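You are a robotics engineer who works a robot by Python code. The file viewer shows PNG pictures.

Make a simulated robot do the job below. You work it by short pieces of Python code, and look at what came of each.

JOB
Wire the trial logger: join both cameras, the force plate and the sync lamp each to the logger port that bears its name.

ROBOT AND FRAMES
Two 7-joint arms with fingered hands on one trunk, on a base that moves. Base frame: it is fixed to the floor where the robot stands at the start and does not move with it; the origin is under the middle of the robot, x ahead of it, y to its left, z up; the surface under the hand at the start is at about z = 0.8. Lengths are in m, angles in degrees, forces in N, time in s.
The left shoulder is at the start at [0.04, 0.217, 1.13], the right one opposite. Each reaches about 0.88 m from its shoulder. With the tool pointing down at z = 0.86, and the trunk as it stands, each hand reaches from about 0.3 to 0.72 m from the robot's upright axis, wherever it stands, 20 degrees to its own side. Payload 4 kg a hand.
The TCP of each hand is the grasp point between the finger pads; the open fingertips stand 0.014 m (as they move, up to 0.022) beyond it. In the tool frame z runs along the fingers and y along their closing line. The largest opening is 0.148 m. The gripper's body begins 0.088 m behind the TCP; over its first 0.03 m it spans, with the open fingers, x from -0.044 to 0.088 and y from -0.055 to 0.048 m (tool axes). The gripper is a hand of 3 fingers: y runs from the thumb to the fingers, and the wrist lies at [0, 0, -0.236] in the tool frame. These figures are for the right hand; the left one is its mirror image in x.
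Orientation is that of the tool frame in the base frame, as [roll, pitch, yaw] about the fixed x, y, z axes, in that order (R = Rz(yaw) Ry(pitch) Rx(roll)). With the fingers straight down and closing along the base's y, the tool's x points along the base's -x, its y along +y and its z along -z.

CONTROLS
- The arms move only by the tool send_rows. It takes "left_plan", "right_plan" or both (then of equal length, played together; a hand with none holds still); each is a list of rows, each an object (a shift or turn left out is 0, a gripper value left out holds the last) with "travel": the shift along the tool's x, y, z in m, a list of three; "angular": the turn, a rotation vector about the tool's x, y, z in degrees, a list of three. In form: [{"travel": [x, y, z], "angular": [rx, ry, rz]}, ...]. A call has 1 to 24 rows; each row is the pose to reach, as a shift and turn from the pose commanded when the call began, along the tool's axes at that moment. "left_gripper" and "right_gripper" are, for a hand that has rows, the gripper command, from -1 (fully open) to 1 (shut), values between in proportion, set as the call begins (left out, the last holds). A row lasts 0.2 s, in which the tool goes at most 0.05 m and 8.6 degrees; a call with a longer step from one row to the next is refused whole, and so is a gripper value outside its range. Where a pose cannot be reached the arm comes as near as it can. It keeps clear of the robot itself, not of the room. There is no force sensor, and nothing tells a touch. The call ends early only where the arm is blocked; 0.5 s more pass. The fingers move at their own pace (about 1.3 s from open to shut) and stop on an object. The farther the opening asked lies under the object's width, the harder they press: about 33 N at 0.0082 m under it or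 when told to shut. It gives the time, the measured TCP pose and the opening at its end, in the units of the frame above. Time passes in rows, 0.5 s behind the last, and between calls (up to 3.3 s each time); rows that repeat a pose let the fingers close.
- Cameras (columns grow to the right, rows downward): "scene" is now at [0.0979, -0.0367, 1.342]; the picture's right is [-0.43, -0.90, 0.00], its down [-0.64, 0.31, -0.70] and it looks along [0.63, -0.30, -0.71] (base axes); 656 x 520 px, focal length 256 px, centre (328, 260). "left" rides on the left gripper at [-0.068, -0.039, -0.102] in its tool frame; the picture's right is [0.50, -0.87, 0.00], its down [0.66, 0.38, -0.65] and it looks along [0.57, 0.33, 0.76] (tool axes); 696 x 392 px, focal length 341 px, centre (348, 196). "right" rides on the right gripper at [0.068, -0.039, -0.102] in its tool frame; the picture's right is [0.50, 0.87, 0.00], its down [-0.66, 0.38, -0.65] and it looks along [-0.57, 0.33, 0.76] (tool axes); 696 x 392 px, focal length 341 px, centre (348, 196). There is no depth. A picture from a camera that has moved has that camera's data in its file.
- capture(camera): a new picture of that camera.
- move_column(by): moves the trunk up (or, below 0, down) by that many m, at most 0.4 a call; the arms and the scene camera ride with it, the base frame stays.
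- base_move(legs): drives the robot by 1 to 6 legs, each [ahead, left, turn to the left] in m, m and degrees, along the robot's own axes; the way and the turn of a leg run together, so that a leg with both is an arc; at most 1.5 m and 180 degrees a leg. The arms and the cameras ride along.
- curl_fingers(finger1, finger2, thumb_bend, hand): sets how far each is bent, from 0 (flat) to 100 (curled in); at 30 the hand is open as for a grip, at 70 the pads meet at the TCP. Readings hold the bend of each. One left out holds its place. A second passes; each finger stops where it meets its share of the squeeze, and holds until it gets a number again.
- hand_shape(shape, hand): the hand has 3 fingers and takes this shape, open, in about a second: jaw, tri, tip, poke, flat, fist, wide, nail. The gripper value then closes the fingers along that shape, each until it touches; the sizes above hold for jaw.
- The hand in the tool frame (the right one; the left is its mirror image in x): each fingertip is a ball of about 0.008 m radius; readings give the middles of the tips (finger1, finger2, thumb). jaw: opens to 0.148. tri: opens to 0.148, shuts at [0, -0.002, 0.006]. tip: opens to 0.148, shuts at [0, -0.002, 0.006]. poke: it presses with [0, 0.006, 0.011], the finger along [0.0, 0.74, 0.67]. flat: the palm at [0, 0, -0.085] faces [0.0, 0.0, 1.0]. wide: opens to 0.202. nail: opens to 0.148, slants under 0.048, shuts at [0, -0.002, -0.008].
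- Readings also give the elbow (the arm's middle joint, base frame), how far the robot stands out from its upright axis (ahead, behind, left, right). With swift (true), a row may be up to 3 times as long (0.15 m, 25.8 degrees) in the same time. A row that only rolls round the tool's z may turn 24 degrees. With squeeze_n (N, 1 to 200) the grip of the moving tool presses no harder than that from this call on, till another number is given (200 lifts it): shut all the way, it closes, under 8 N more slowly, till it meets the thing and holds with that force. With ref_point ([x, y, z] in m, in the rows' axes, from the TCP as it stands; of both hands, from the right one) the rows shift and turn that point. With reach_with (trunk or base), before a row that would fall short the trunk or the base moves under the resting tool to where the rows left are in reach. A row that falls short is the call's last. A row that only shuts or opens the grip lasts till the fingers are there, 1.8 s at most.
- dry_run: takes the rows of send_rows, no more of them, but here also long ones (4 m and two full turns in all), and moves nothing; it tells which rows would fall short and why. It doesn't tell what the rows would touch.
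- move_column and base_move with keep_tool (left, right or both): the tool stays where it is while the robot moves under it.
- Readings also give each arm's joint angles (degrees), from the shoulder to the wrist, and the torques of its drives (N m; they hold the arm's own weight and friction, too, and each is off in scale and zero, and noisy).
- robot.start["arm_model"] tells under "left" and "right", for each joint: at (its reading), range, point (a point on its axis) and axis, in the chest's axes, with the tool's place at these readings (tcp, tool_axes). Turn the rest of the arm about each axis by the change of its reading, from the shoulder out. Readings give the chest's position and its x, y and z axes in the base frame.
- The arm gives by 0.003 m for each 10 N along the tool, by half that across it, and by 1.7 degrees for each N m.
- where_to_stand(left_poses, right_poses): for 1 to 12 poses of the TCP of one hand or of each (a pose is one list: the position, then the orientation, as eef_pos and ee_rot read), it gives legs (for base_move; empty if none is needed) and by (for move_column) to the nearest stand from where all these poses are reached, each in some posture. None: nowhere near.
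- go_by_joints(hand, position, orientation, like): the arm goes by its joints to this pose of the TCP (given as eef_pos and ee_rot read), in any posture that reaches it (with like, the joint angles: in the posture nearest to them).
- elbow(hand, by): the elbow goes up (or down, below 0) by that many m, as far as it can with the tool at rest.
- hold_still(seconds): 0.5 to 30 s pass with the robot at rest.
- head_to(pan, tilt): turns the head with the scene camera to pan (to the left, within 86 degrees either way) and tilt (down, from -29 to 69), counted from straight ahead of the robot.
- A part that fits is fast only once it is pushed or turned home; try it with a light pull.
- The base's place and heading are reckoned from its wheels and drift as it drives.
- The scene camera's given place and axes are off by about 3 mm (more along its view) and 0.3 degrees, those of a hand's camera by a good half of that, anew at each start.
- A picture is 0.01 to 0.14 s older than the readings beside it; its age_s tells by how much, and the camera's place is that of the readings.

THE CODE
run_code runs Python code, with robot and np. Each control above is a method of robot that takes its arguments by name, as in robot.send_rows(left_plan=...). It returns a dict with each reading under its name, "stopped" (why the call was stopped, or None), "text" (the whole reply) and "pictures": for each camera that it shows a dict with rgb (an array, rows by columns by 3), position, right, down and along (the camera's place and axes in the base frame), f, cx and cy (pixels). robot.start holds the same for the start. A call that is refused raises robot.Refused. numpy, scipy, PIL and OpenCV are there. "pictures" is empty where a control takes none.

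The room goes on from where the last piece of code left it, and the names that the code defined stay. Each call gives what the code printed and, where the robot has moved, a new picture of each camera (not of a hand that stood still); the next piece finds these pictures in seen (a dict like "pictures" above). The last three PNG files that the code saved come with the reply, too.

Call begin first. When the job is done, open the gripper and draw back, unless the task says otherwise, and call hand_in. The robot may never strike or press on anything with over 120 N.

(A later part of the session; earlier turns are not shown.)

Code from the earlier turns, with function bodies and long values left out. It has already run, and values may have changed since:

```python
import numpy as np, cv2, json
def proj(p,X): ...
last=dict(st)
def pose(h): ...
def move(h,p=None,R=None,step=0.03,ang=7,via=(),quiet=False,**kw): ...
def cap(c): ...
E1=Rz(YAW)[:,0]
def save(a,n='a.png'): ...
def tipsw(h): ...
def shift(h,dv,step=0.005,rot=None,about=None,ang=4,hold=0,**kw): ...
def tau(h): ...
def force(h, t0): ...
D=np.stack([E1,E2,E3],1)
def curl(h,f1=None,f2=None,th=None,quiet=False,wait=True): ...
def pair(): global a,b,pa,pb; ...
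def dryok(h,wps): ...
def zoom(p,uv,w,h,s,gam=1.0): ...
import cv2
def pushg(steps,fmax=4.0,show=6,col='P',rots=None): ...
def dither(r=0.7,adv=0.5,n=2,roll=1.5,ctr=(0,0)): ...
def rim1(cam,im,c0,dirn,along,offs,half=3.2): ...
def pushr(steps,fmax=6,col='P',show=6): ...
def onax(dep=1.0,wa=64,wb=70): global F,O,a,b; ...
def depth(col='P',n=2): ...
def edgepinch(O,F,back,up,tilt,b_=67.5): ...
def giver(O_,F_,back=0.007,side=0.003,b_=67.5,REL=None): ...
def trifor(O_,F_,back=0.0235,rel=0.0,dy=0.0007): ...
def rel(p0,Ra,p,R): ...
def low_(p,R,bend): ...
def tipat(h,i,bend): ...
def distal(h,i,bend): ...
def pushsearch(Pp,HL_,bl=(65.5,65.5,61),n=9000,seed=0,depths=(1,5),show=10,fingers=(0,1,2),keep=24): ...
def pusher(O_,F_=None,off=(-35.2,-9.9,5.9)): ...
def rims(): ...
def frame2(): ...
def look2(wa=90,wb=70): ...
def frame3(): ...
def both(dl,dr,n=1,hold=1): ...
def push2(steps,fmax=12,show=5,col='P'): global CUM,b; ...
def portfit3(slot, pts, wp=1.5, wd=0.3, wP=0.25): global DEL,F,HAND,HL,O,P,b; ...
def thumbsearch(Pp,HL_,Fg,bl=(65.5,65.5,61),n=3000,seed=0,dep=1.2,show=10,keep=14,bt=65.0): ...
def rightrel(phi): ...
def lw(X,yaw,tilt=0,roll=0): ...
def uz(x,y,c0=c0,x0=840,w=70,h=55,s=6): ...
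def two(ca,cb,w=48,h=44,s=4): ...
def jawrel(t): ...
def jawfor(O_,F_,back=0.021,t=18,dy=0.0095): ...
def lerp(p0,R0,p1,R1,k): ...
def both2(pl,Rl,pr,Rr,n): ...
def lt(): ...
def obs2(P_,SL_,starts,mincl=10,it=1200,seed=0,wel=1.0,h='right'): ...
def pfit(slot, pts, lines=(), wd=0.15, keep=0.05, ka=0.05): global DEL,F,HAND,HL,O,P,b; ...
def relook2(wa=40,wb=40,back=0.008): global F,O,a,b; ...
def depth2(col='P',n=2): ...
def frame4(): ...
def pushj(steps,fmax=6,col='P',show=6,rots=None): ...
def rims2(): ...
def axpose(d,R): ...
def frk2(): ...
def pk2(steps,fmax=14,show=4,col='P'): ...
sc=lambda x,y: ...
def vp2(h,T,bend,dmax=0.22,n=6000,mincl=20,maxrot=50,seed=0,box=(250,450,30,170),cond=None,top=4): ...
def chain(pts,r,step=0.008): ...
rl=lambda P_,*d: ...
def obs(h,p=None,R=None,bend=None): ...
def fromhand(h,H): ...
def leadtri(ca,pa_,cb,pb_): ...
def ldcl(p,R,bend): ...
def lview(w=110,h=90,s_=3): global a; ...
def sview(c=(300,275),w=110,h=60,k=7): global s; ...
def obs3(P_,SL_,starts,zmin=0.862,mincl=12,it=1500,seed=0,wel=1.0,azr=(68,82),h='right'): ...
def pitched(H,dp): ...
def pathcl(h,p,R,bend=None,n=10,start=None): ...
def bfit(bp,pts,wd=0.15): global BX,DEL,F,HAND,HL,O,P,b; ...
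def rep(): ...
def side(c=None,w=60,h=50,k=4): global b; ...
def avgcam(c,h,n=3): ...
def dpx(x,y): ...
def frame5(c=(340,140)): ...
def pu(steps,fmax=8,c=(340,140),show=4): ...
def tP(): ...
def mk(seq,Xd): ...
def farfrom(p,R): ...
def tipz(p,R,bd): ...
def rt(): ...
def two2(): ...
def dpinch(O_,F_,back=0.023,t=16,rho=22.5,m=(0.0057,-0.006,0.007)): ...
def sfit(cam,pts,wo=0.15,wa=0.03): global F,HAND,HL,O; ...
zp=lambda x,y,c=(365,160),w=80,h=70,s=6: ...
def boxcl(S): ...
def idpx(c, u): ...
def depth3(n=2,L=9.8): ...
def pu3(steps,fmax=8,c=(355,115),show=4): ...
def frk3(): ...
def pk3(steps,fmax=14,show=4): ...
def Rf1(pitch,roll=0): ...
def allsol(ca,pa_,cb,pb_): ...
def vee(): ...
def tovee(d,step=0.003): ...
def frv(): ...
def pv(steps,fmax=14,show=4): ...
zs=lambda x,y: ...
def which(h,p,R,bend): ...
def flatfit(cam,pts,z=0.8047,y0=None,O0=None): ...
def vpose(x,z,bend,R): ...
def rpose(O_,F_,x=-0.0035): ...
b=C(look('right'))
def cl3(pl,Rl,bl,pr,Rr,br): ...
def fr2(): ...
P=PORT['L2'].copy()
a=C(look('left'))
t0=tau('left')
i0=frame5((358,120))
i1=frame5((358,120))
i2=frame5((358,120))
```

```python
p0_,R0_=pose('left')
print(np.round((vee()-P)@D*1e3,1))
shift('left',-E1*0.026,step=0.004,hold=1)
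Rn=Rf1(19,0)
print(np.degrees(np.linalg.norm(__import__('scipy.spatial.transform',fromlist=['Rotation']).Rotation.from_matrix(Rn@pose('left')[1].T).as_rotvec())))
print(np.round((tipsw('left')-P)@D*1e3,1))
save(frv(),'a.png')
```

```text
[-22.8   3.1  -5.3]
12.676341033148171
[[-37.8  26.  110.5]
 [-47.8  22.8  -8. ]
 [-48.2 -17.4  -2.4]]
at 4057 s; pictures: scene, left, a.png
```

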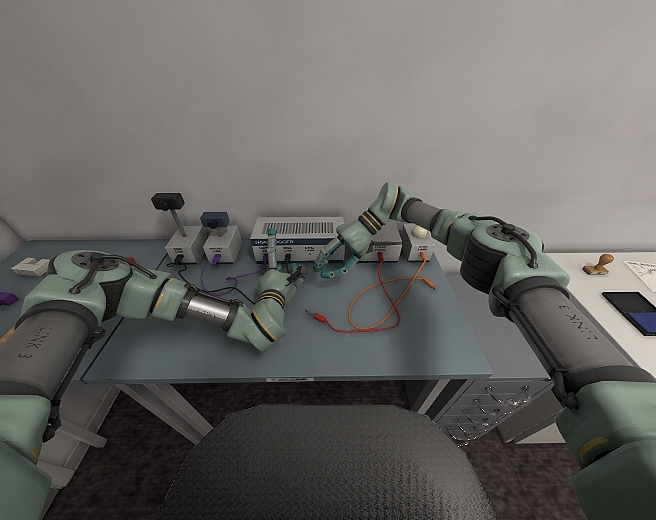

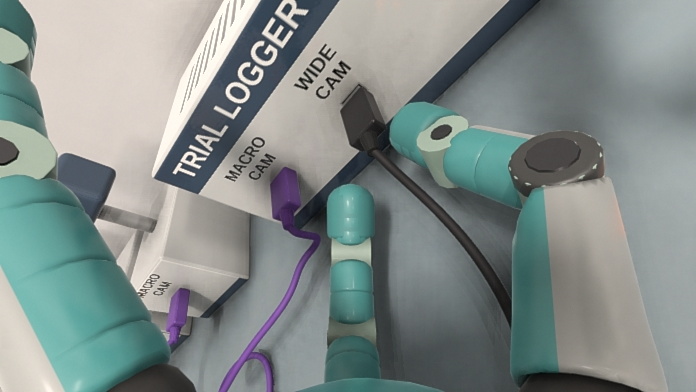

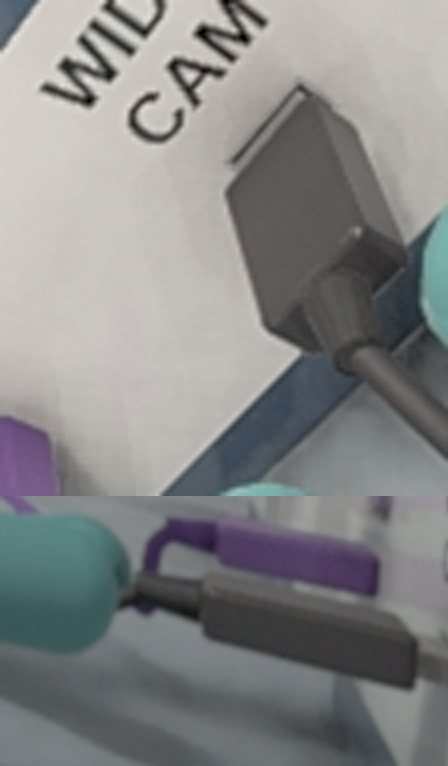

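```python
Rn=Rf1(17,0)
vt=np.array([4.6,-3.3,6.5])*1e-3
tgt=P+D@np.array([-49,0,-4.5])*1e-3-Rn@vt
if dryok('left',[(tgt,Rn)]):
    move('left',tgt,Rn,step=0.004,ang=3)
curl('left',None,66,66)
print(np.round((tipsw('left')-P)@D*1e3,1))
save(frv(),'a.png')
```

```text
left at [ 0.6341 -0.177   0.8478] err mm [-0.4 -1.2  0.2] deg [0.1 0.  0.2] q [84.1, 24.4, -123.5, 110.1, 28.4, -102.2, -147.4]
bend [9.0, 66.0, 66.0] tips [[-91.8, 53.0, -8.9], [13.2, 9.1, 6.1], [-0.1, -15.1, 6.1]]
[[-31.   -0.4 106.6]
 [-49.8  14.2  -5.7]
 [-49.8 -13.4  -6.3]]
at 4060 s; pictures: scene, left, a.png
```

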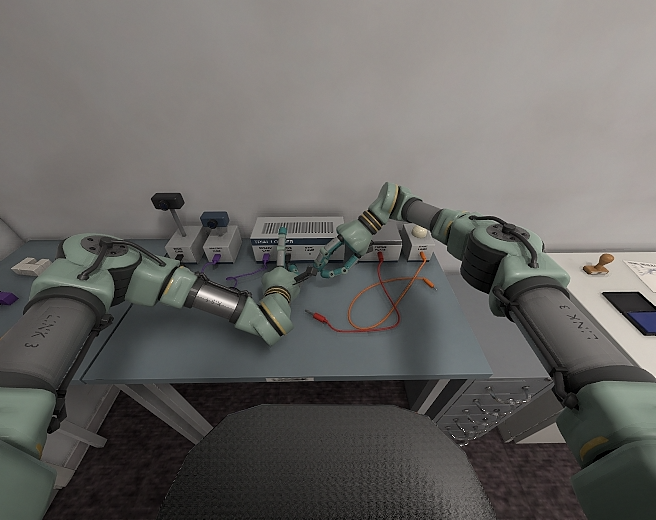

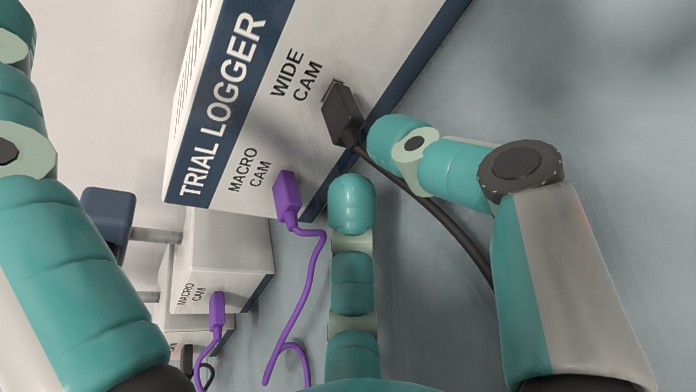

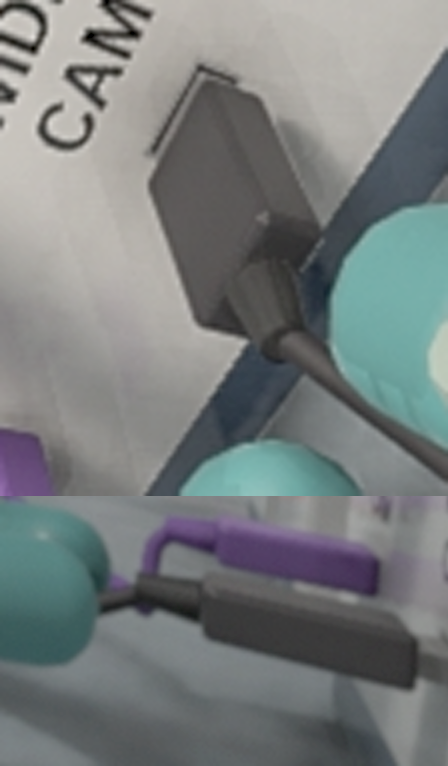

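```python
pair()
def ovl(cam,pts,c,hw,hh,k,flip=False):
    im=zoom(cam,c,hw,hh,k,gam=0.7).copy()
    for X,col in pts:
        u=(np.array(proj(cam,X))-np.array([int(c[0])-hw,int(c[1])-hh]))*k
        cv2.circle(im,(int(u[0]),int(u[1])),3,col,-1)
    return im[::-1,::-1] if flip else im
pts=[(P+D@np.array([x,y,z])*1e-3,(255,255,0)) for x in(-4.9,-32.9) for y in(-7.7,7.7) for z in(-3.7,3.7)]+[(t,(255,0,0)) for t in tipsw('left')[1:]]+[(P-E1*0.0429,(0,255,0))]
A=ovl(a,pts,(355,140),70,80,5);B=ovl(b,pts,proj(b,P-E1*0.035),100,80,5,True)
save(np.hstack([A,B]),'a.png')
print((b['position']-P)@D,(a['position']-P)@D)
```

```text
[-0.0428 -0.2054  0.0476] [-0.1422 -0.066   0.0734]
at 4061 s; pictures: scene, a.png
```

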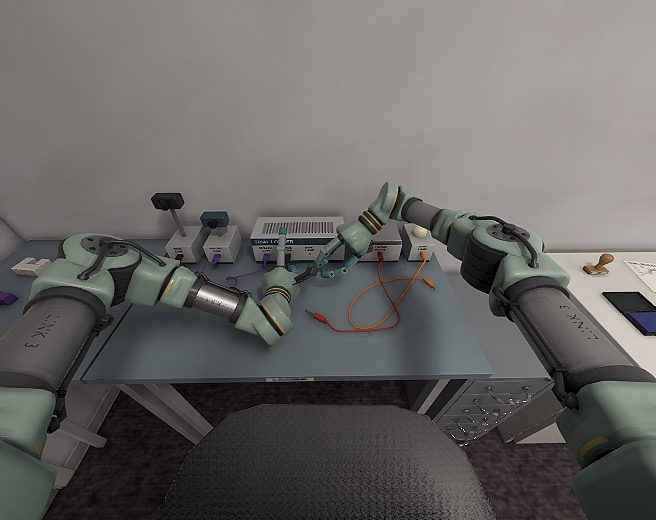

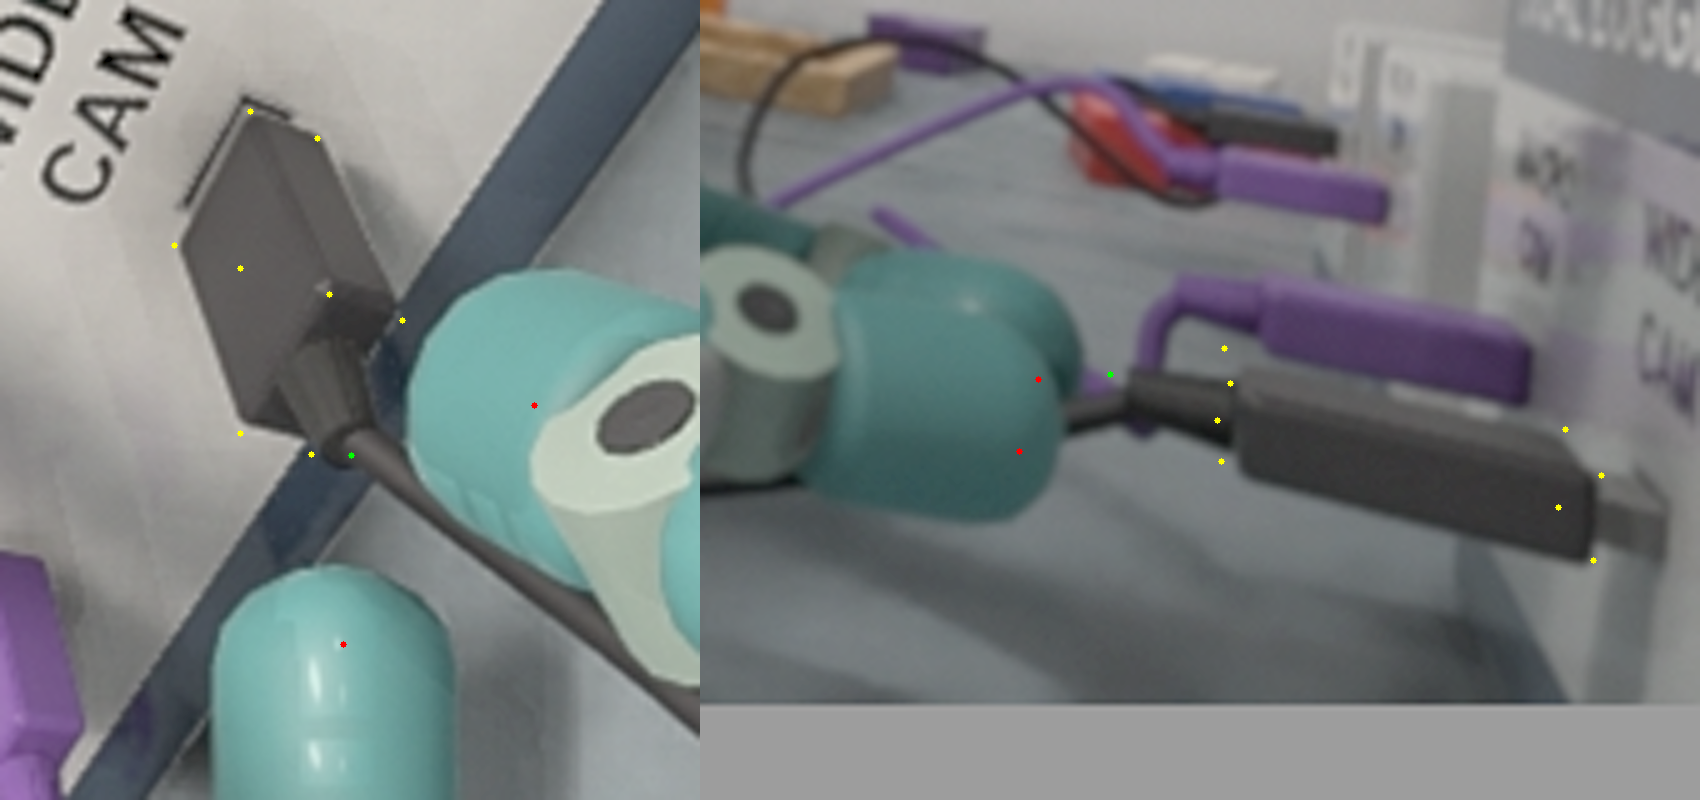

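```python
shift('left',D@np.array([1.5,0,-1.2])*1e-3,step=0.001,hold=1)
i0=frv()
curl('left',None,68.4,68.1)
i1=frv()
print(np.round((tipsw('left')-P)@D*1e3,1))
curl('left',58,None,None)
i2=frv()
print(np.round((tipsw('left')-P)@D*1e3,1))
save(np.hstack([i0,i1,i2]),'a.png')
```

```text
bend [9.0, 68.0, 68.0] tips [[-91.8, 53.0, -8.9], [10.0, 6.0, 6.1], [0.3, -11.6, 6.0]]
[[-30.   -0.6 105.5]
 [-48.4   9.8  -5.7]
 [-48.5 -10.3  -6.1]]
bend [56.0, 68.0, 68.0] tips [[-28.9, 16.4, 6.6], [10.0, 6.0, 6.1], [0.3, -11.6, 6.0]]
[[-36.8  -1.3  30. ]
 [-48.4   9.7  -5.7]
 [-48.5 -10.4  -6.1]]
at 4068 s; pictures: scene, left, a.png
```

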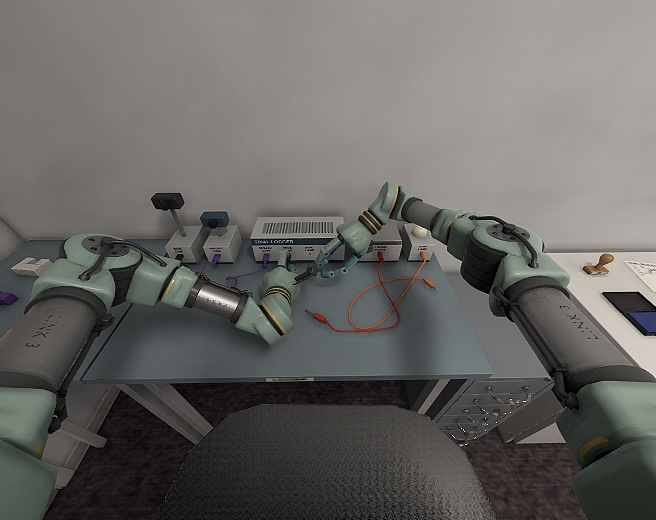

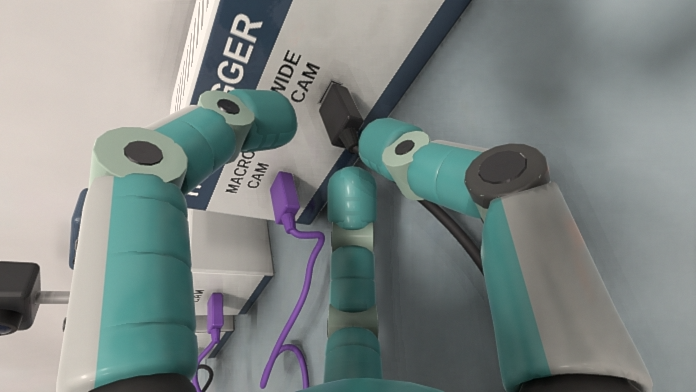

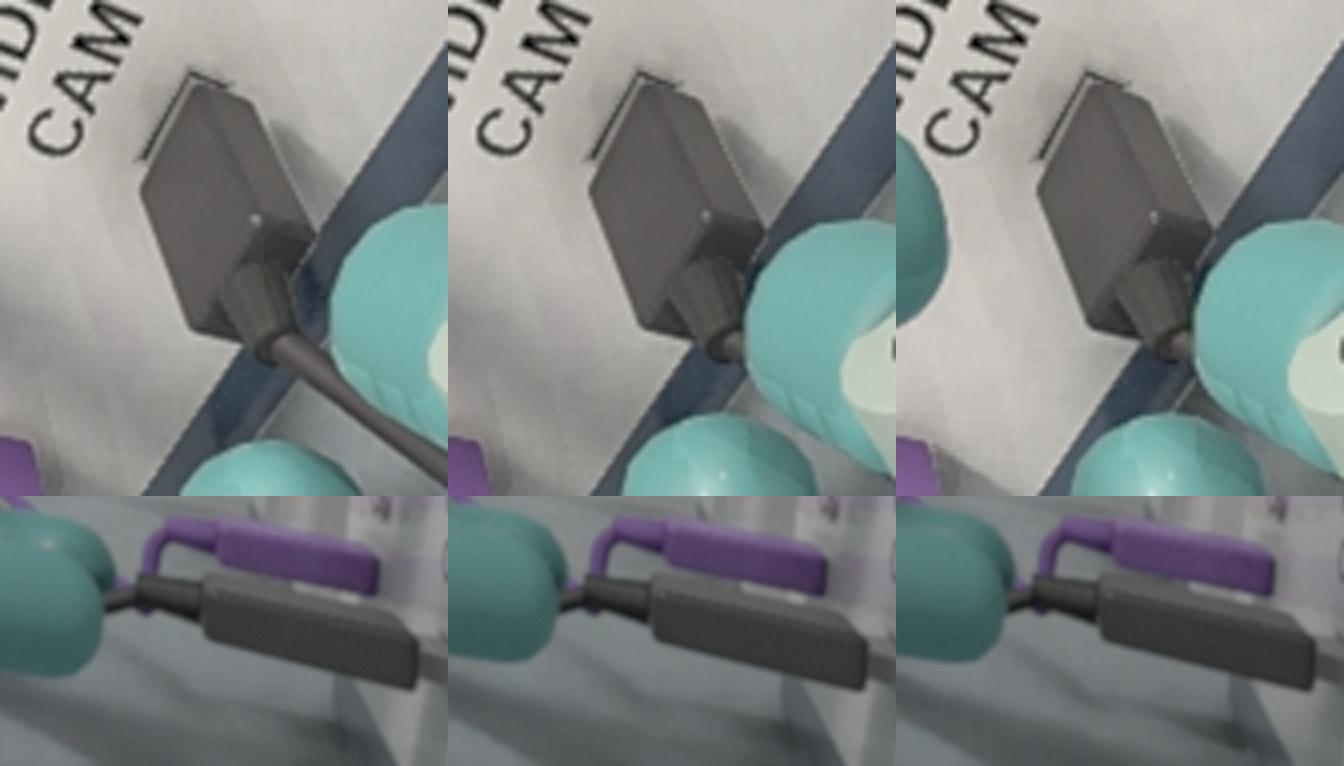

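```python
curl('left',63,None,None)
t0=tau('left')
pv([(2.5,0,-1.2),(2.5,0,-0.6),(2,0,0),(2,0,0)],fmax=6)
```

```text
bend [63.0, 68.0, 68.0] tips [[-18.5, 10.6, 5.8], [10.0, 6.0, 6.1], [0.3, -11.6, 6.0]]
vee [-46.7   0.3  -7. ] F [-2.2  0.5  1.1] [[10.0, 6.0, 6.1], [0.3, -11.6, 6.0]]
vee [-43.3   1.4  -7.3] F [-3.6  0.8  1.3] [[10.0, 6.0, 6.1], [0.3, -11.6, 6.0]]
vee [-41.1   0.3  -7.3] F [-1.1 -0.3  0.1] [[10.0, 6.0, 6.1], [0.3, -11.6, 6.0]]
vee [-39.1   0.5  -6.3] F [-1.  -0.5  0.3] [[10.0, 6.0, 6.1], [0.3, -11.6, 6.0]]
at 4074 s; pictures: scene, left, a.png
```

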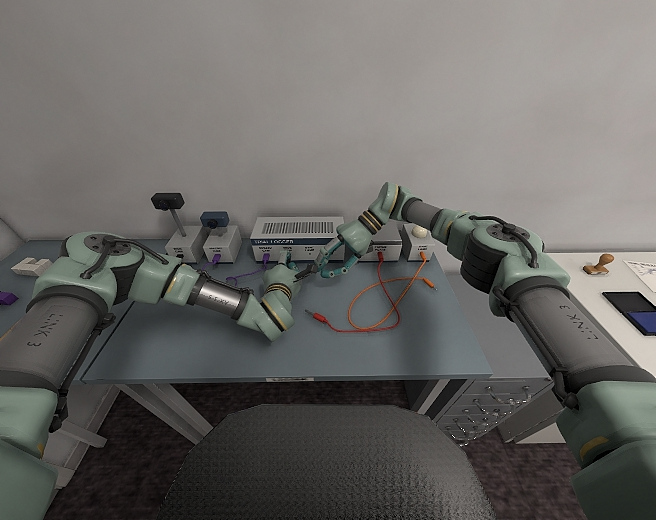

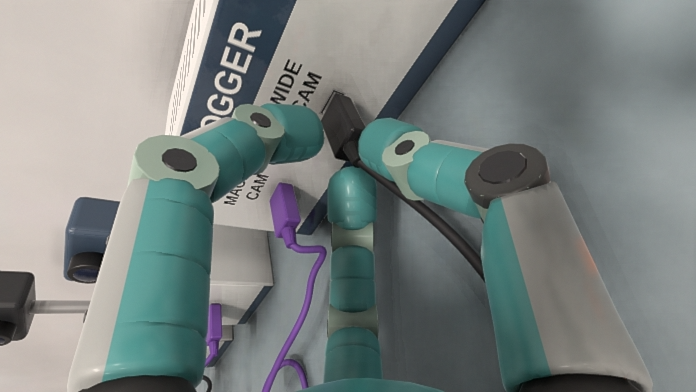

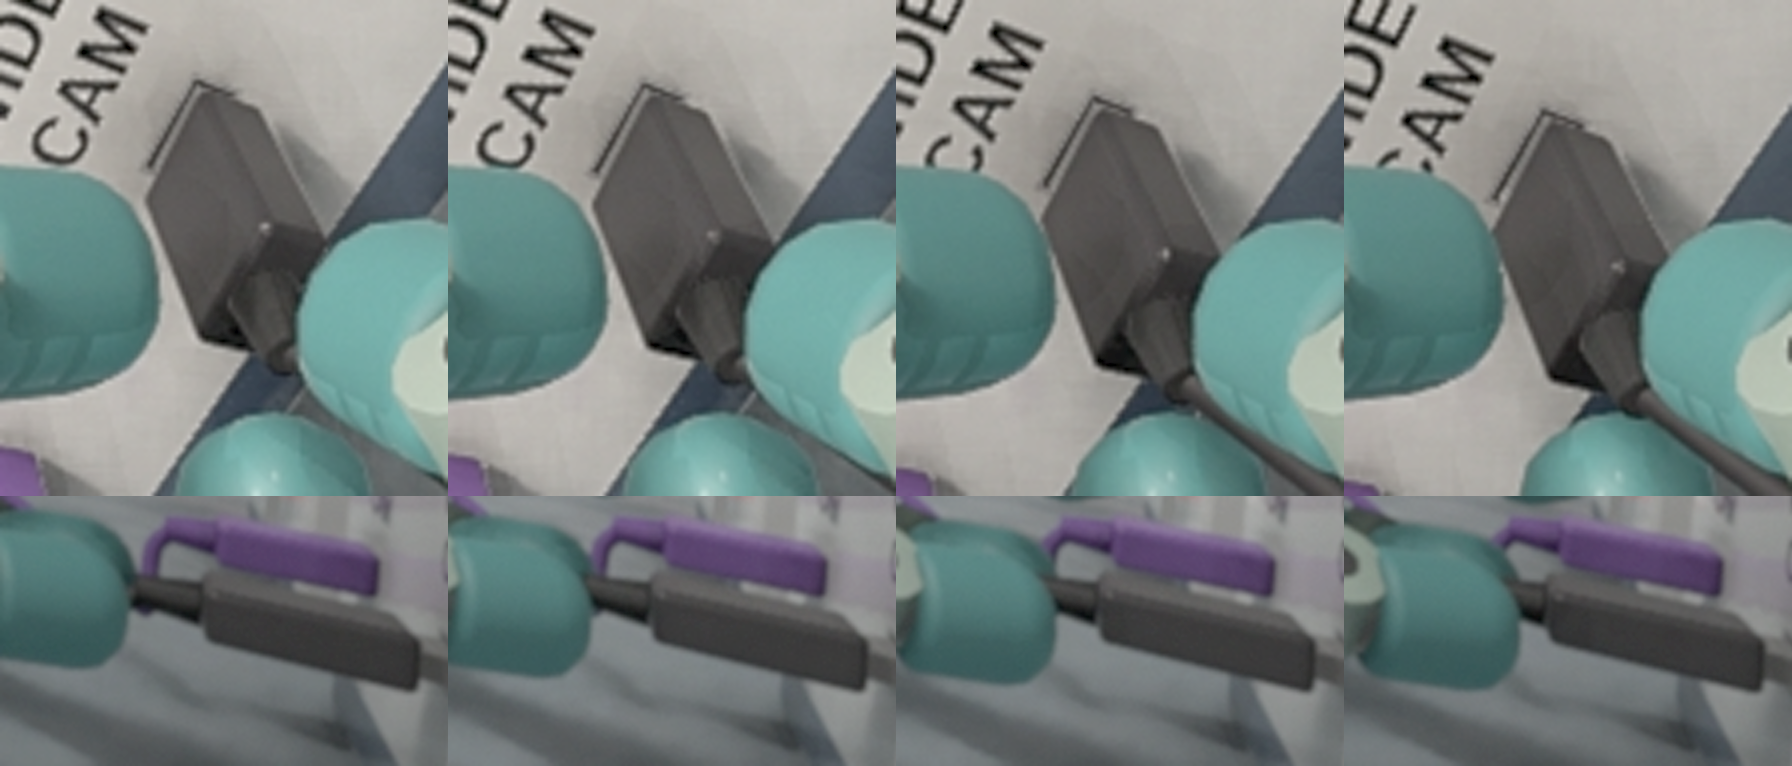

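```python
curl('left',64.5,None,None)
pv([(2,0,0),(1.5,0,0),(1.2,0,0.2),(1.2,0,0.2),(1.2,0,0.2)],fmax=10)
```

```text
bend [64.0, 68.0, 68.0] tips [[-17.1, 9.3, 5.9], [10.0, 6.0, 6.1], [0.3, -11.6, 6.0]]
vee [-37.2   0.7  -8.2] F [-2.   0.5  0.6] [[10.0, 6.0, 6.1], [0.3, -11.6, 6.0]]
vee [-37.1   0.   -8.6] F [-3.   0.4  1.2] [[10.0, 6.0, 6.1], [0.3, -11.6, 6.0]]
vee [-35.9   0.3  -8.8] F [-3.2  0.4  0.8] [[10.0, 6.0, 6.1], [0.3, -11.6, 6.0]]
vee [-35.    0.9  -6.9] F [-2.7  0.6  0.8] [[10.0, 6.0, 6.1], [0.3, -11.6, 6.0]]
vee [-34.    0.4  -8. ] F [-4.8  0.7  1. ] [[9.9, 4.5, 5.7], [0.7, -11.8, 7.0]]
at 4082 s; pictures: scene, left, a.png
```

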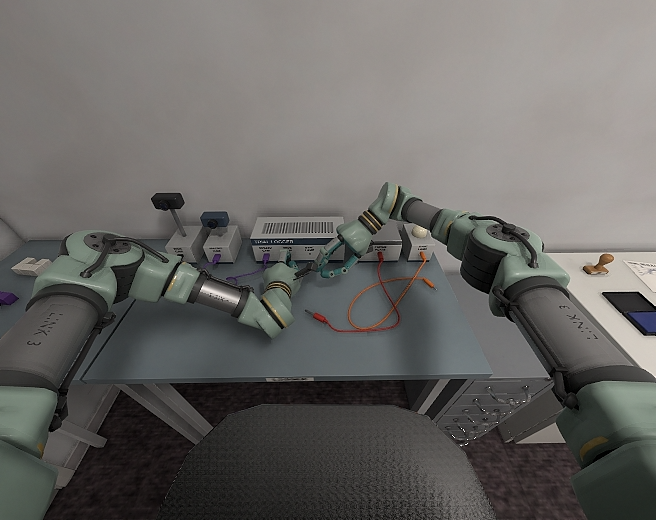

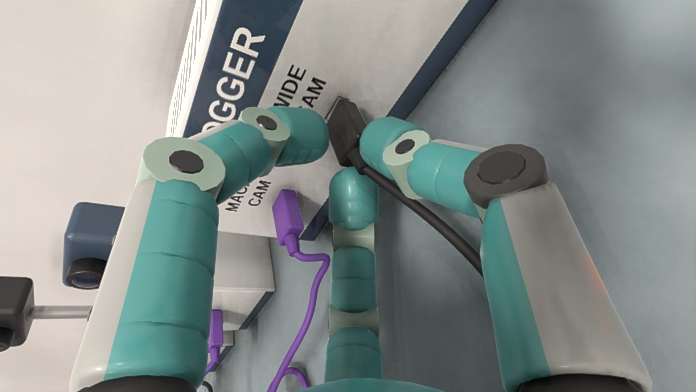

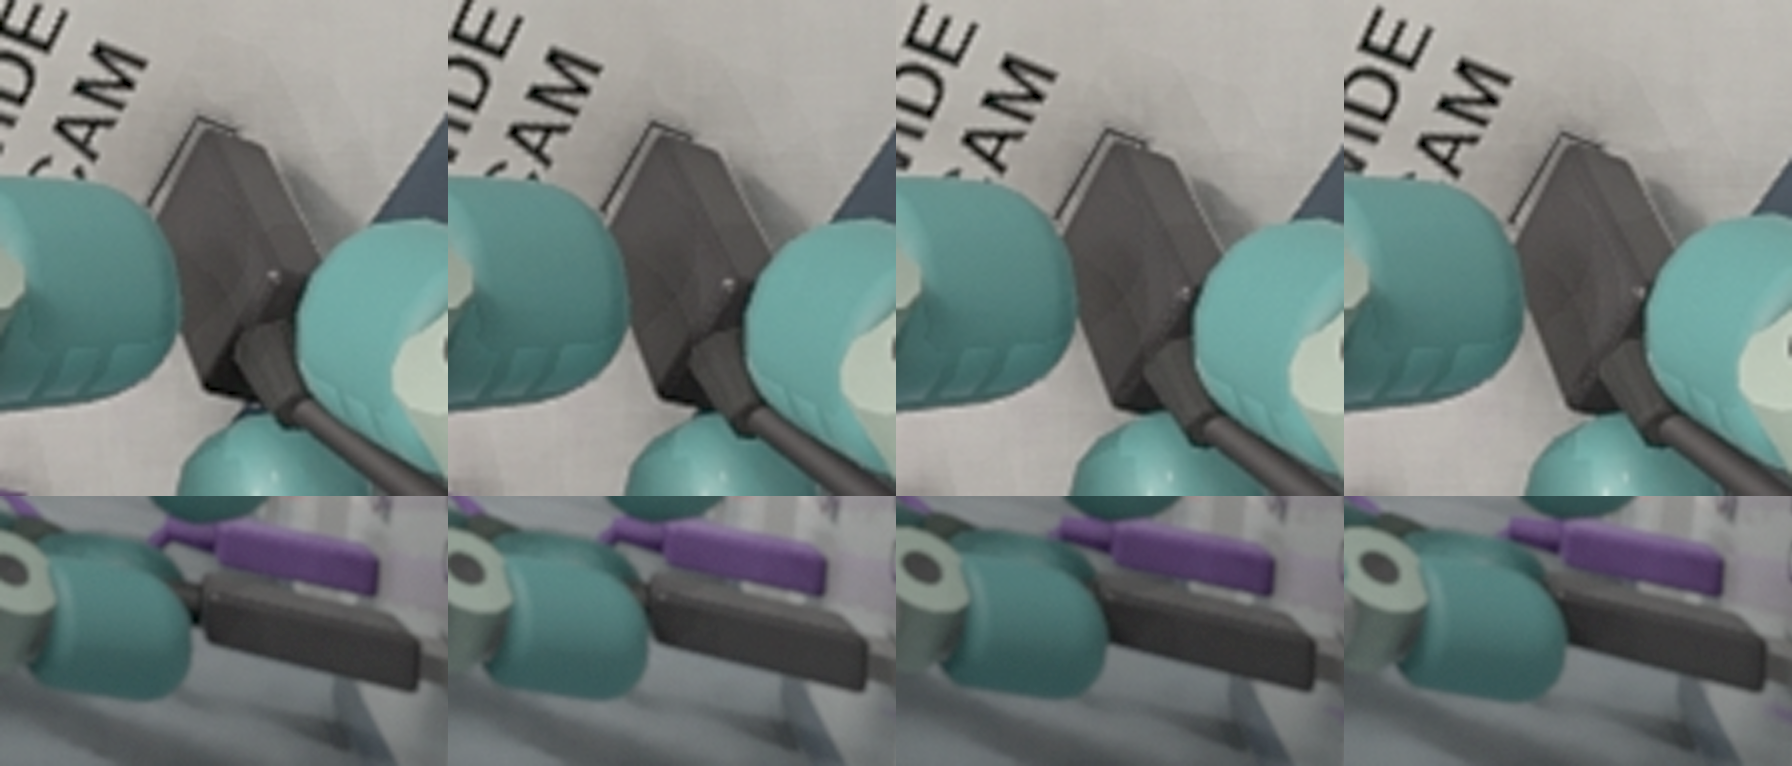

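```python
pv([(1.2,0,0.5),(1.2,0,0.4),(1.2,0,0.3),(1.2,0,0.2)],fmax=13.5)
```

```text
vee [-34.1   1.4  -6.7] F [-5.7  0.9 -0.9] [[10.2, 6.4, 6.2], [-0.1, -10.0, 5.7]]
vee [-33.4   4.1  -6.4] F [-10.3   0.9  -0.6] [[11.6, 9.0, 6.5], [-0.3, -8.2, 6.2]]
vee [-30.4   3.6  -6.3] F [-12.8   1.2   0.1] [[11.0, 8.0, 6.9], [0.1, -8.5, 7.1]]
vee [-31.4   3.6  -4.9] F [-13.2   1.3  -0.2] [[11.0, 8.0, 6.9], [0.1, -8.5, 7.1]]
at 4087 s; pictures: scene, a.png
```

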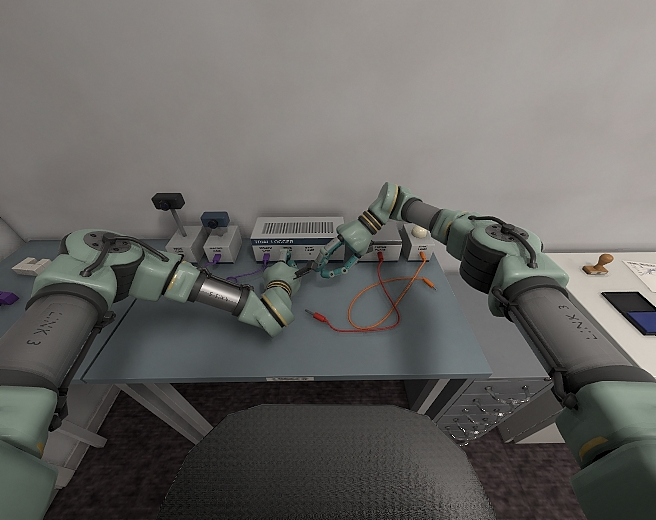

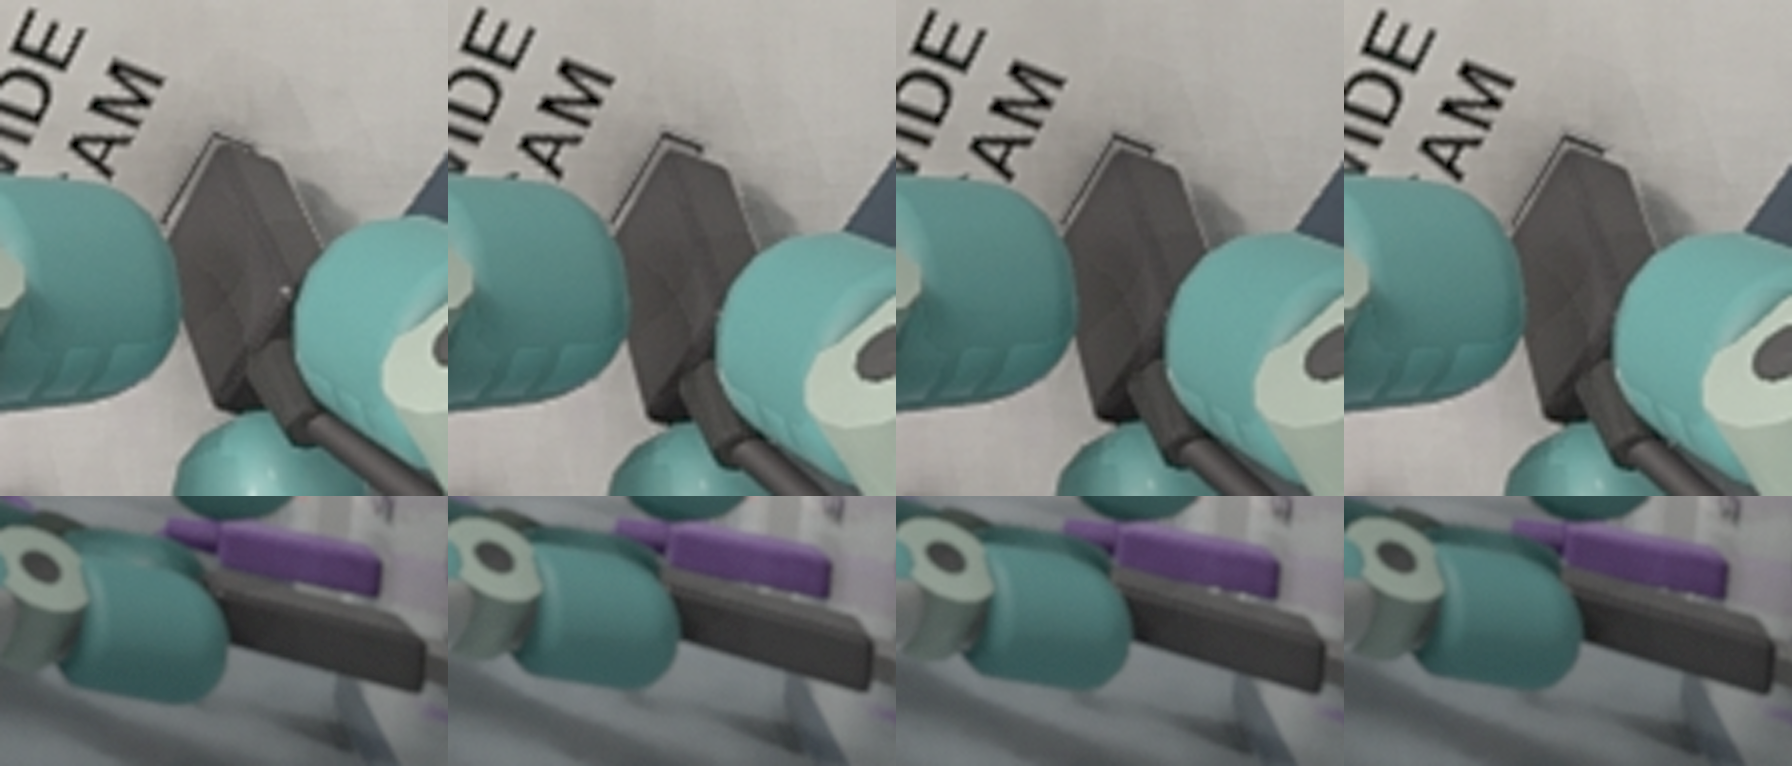

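```python
r_=dict(b);r_['rgb']=avgcam('right')['rgb'] if False else cap('right')['rgb']
B=zoom(r_,proj(r_,P-E1*0.018),70,40,8,gam=0.7)[::-1,::-1]
pv([(0,-1.2,-1.2)],fmax=16)
r_=dict(b);r_['rgb']=cap('right')['rgb']
B2_=zoom(r_,proj(r_,P-E1*0.018),70,40,8,gam=0.7)[::-1,::-1]
save(np.vstack([B,B2_]),'b.png')
```

```text
vee [-31.5  -1.2  -8.7] F [-8.6  4.1  1. ] [[10.5, 3.0, 5.1], [-0.6, -14.8, 4.4]]
at 4089 s; pictures: scene, a.png, b.png
```

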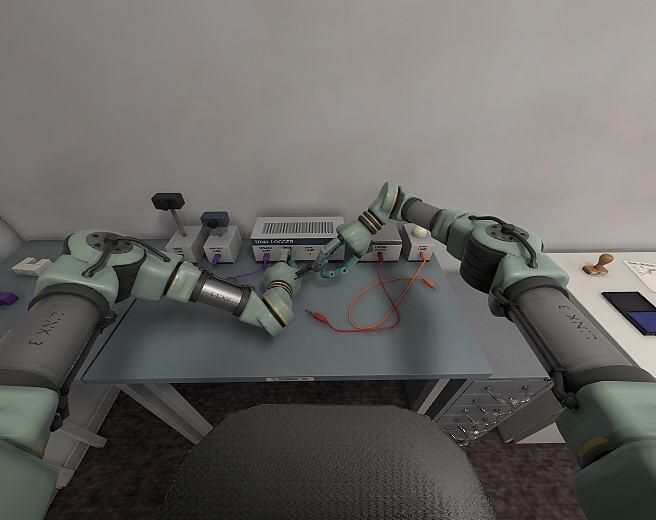

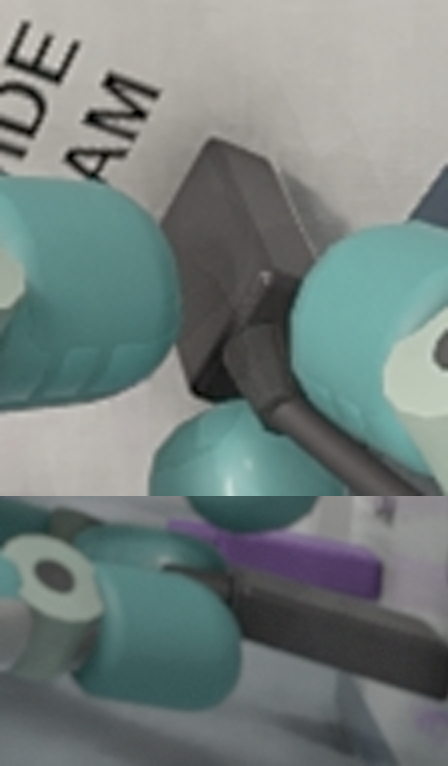

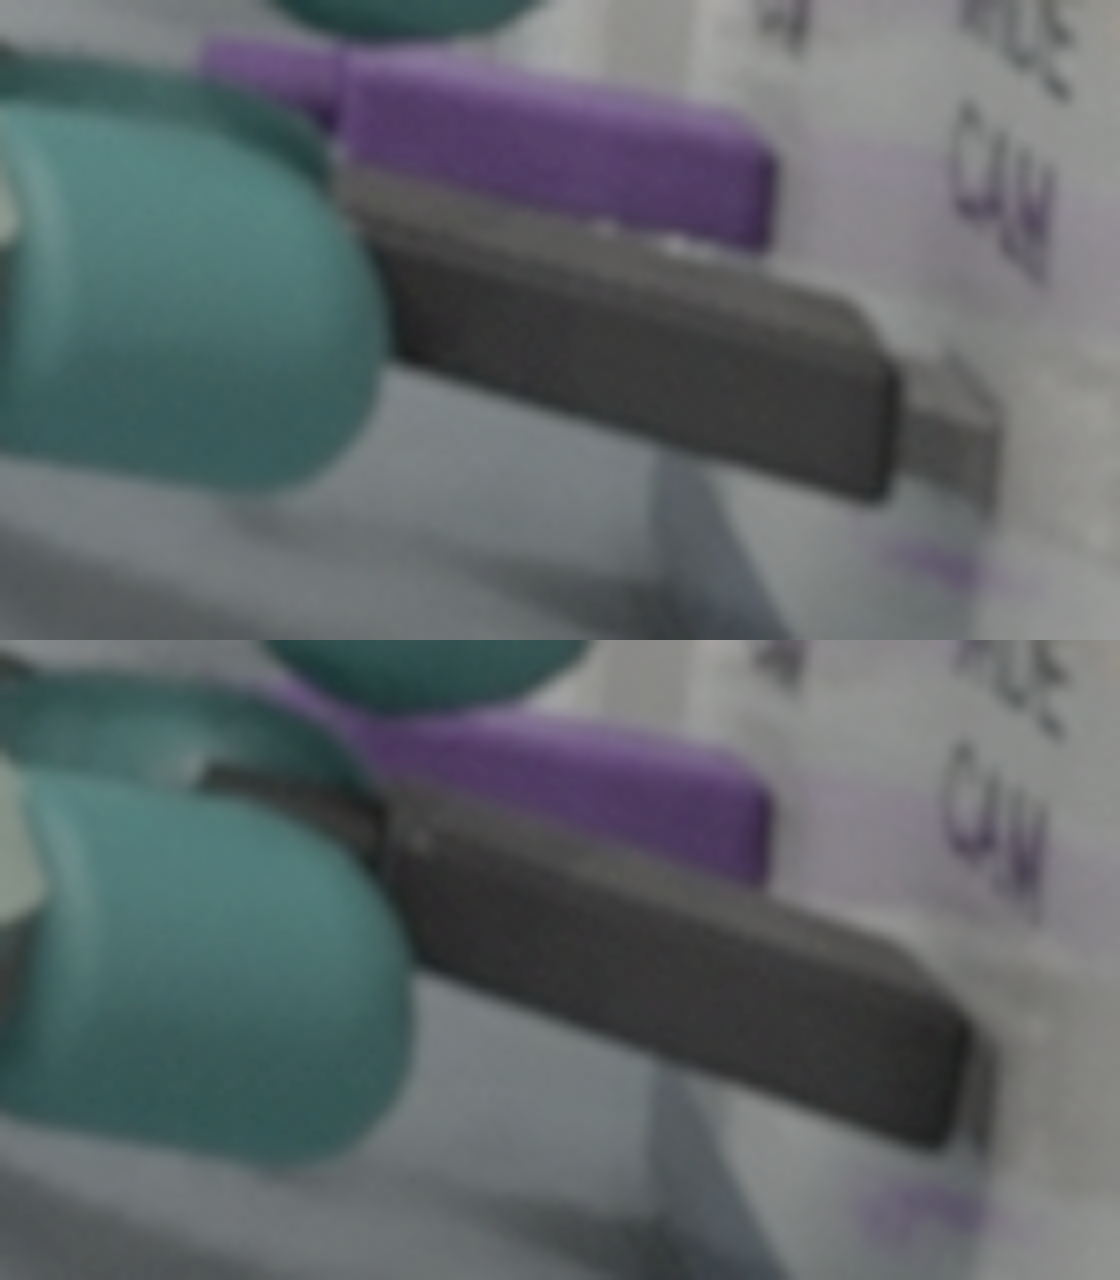

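```python
def big():
    r_=dict(b);r_['rgb']=cap('right')['rgb']
    return zoom(r_,proj(r_,P-E1*0.018),75,36,6,gam=0.7)[::-1,::-1]
pv([(-2.5,0,0),(-2,0.8,0.8)],fmax=16)
i0=big()
save(i0,'b.png')
```

```text
vee [-29.4   0.9  -7. ] F [-4.4  0.6 -0.4] [[7.6, 7.4, 5.7], [0.2, -10.5, 5.3]]
vee [-30.9  -0.9  -6.3] F [-3.3  0.   1.4] [[12.1, 6.3, 6.2], [0.1, -11.9, 5.3]]
at 4092 s; pictures: scene, a.png, b.png
```

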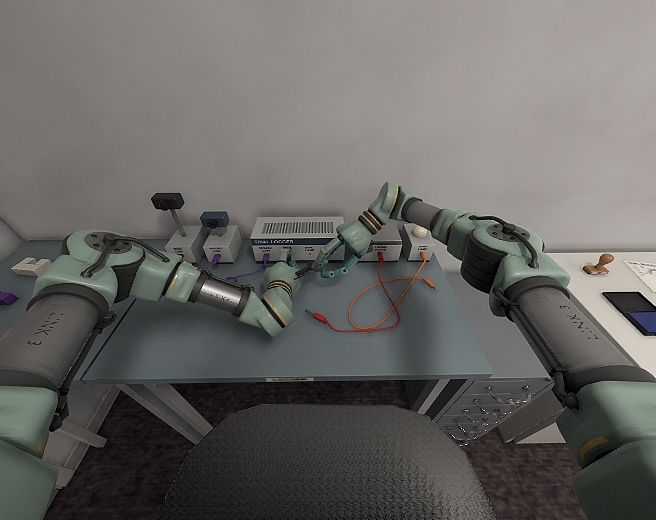

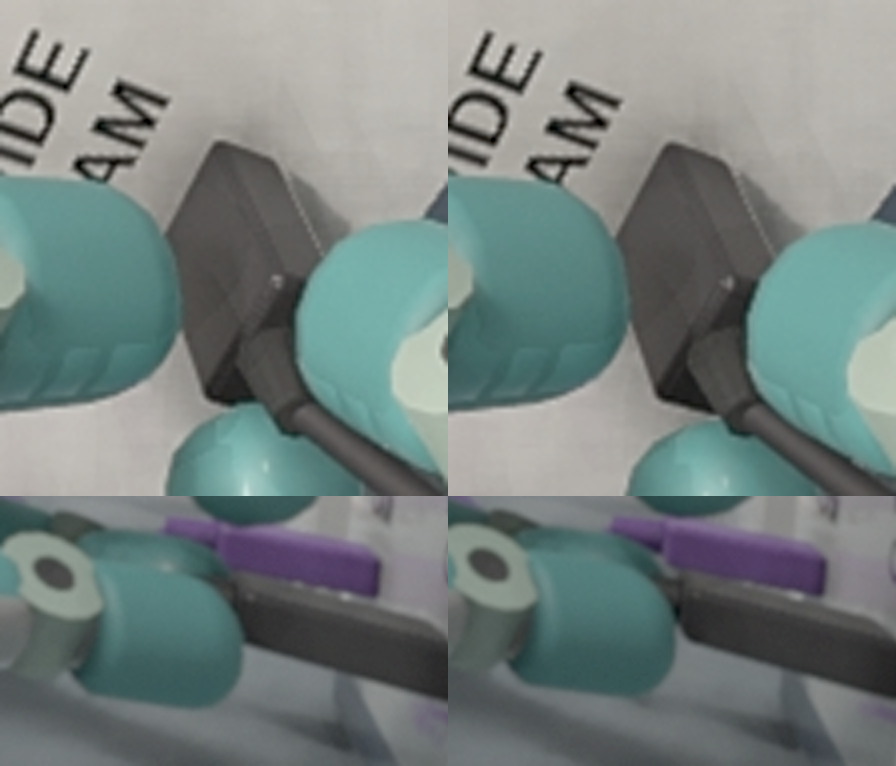

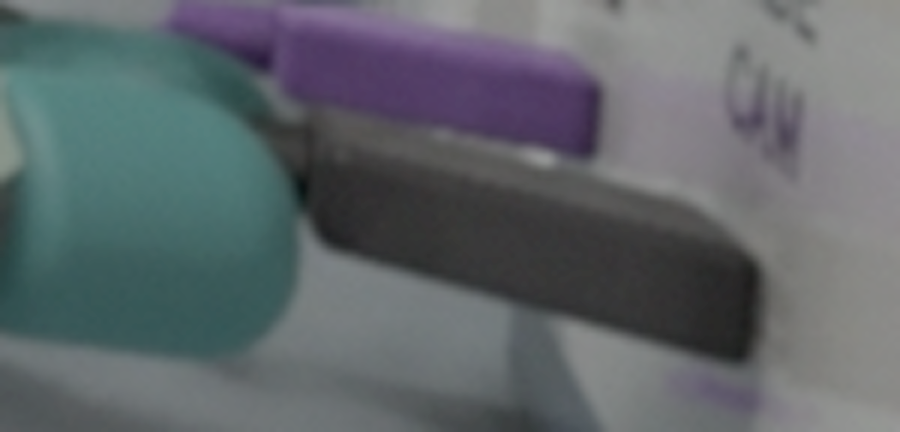

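```python
i0=big()
pv([(0.8,0,1.5),(1.3,0,0.3),(1.2,0,0),(1.2,0,0),(1.0,0,0)],fmax=11)
i1=big()
save(np.vstack([i0,i1]),'b.png')
```

```text
vee [-30.7   0.4  -4.5] F [-5.3  0.6  1.3] [[9.9, 6.9, 7.3], [-0.2, -11.1, 5.4]]
vee [-31.6   0.6  -5.4] F [-6.7  1.1  0.5] [[10.1, 5.0, 5.5], [0.0, -12.3, 4.5]]
vee [-30.1  -0.   -4.9] F [-6.9  1.8  1. ] [[10.9, 6.0, 6.1], [-0.3, -11.7, 6.2]]
vee [-28.8   1.6  -5.2] F [-9.4  4.7  2.6] [[11.5, 3.9, 7.2], [0.2, -13.3, 7.6]]
vee [-30.    1.7  -3.6] F [-9.5  2.8 -0.4] [[10.8, 8.0, 4.4], [-0.3, -9.6, 4.0]]
at 4100 s; pictures: scene, a.png, b.png
```

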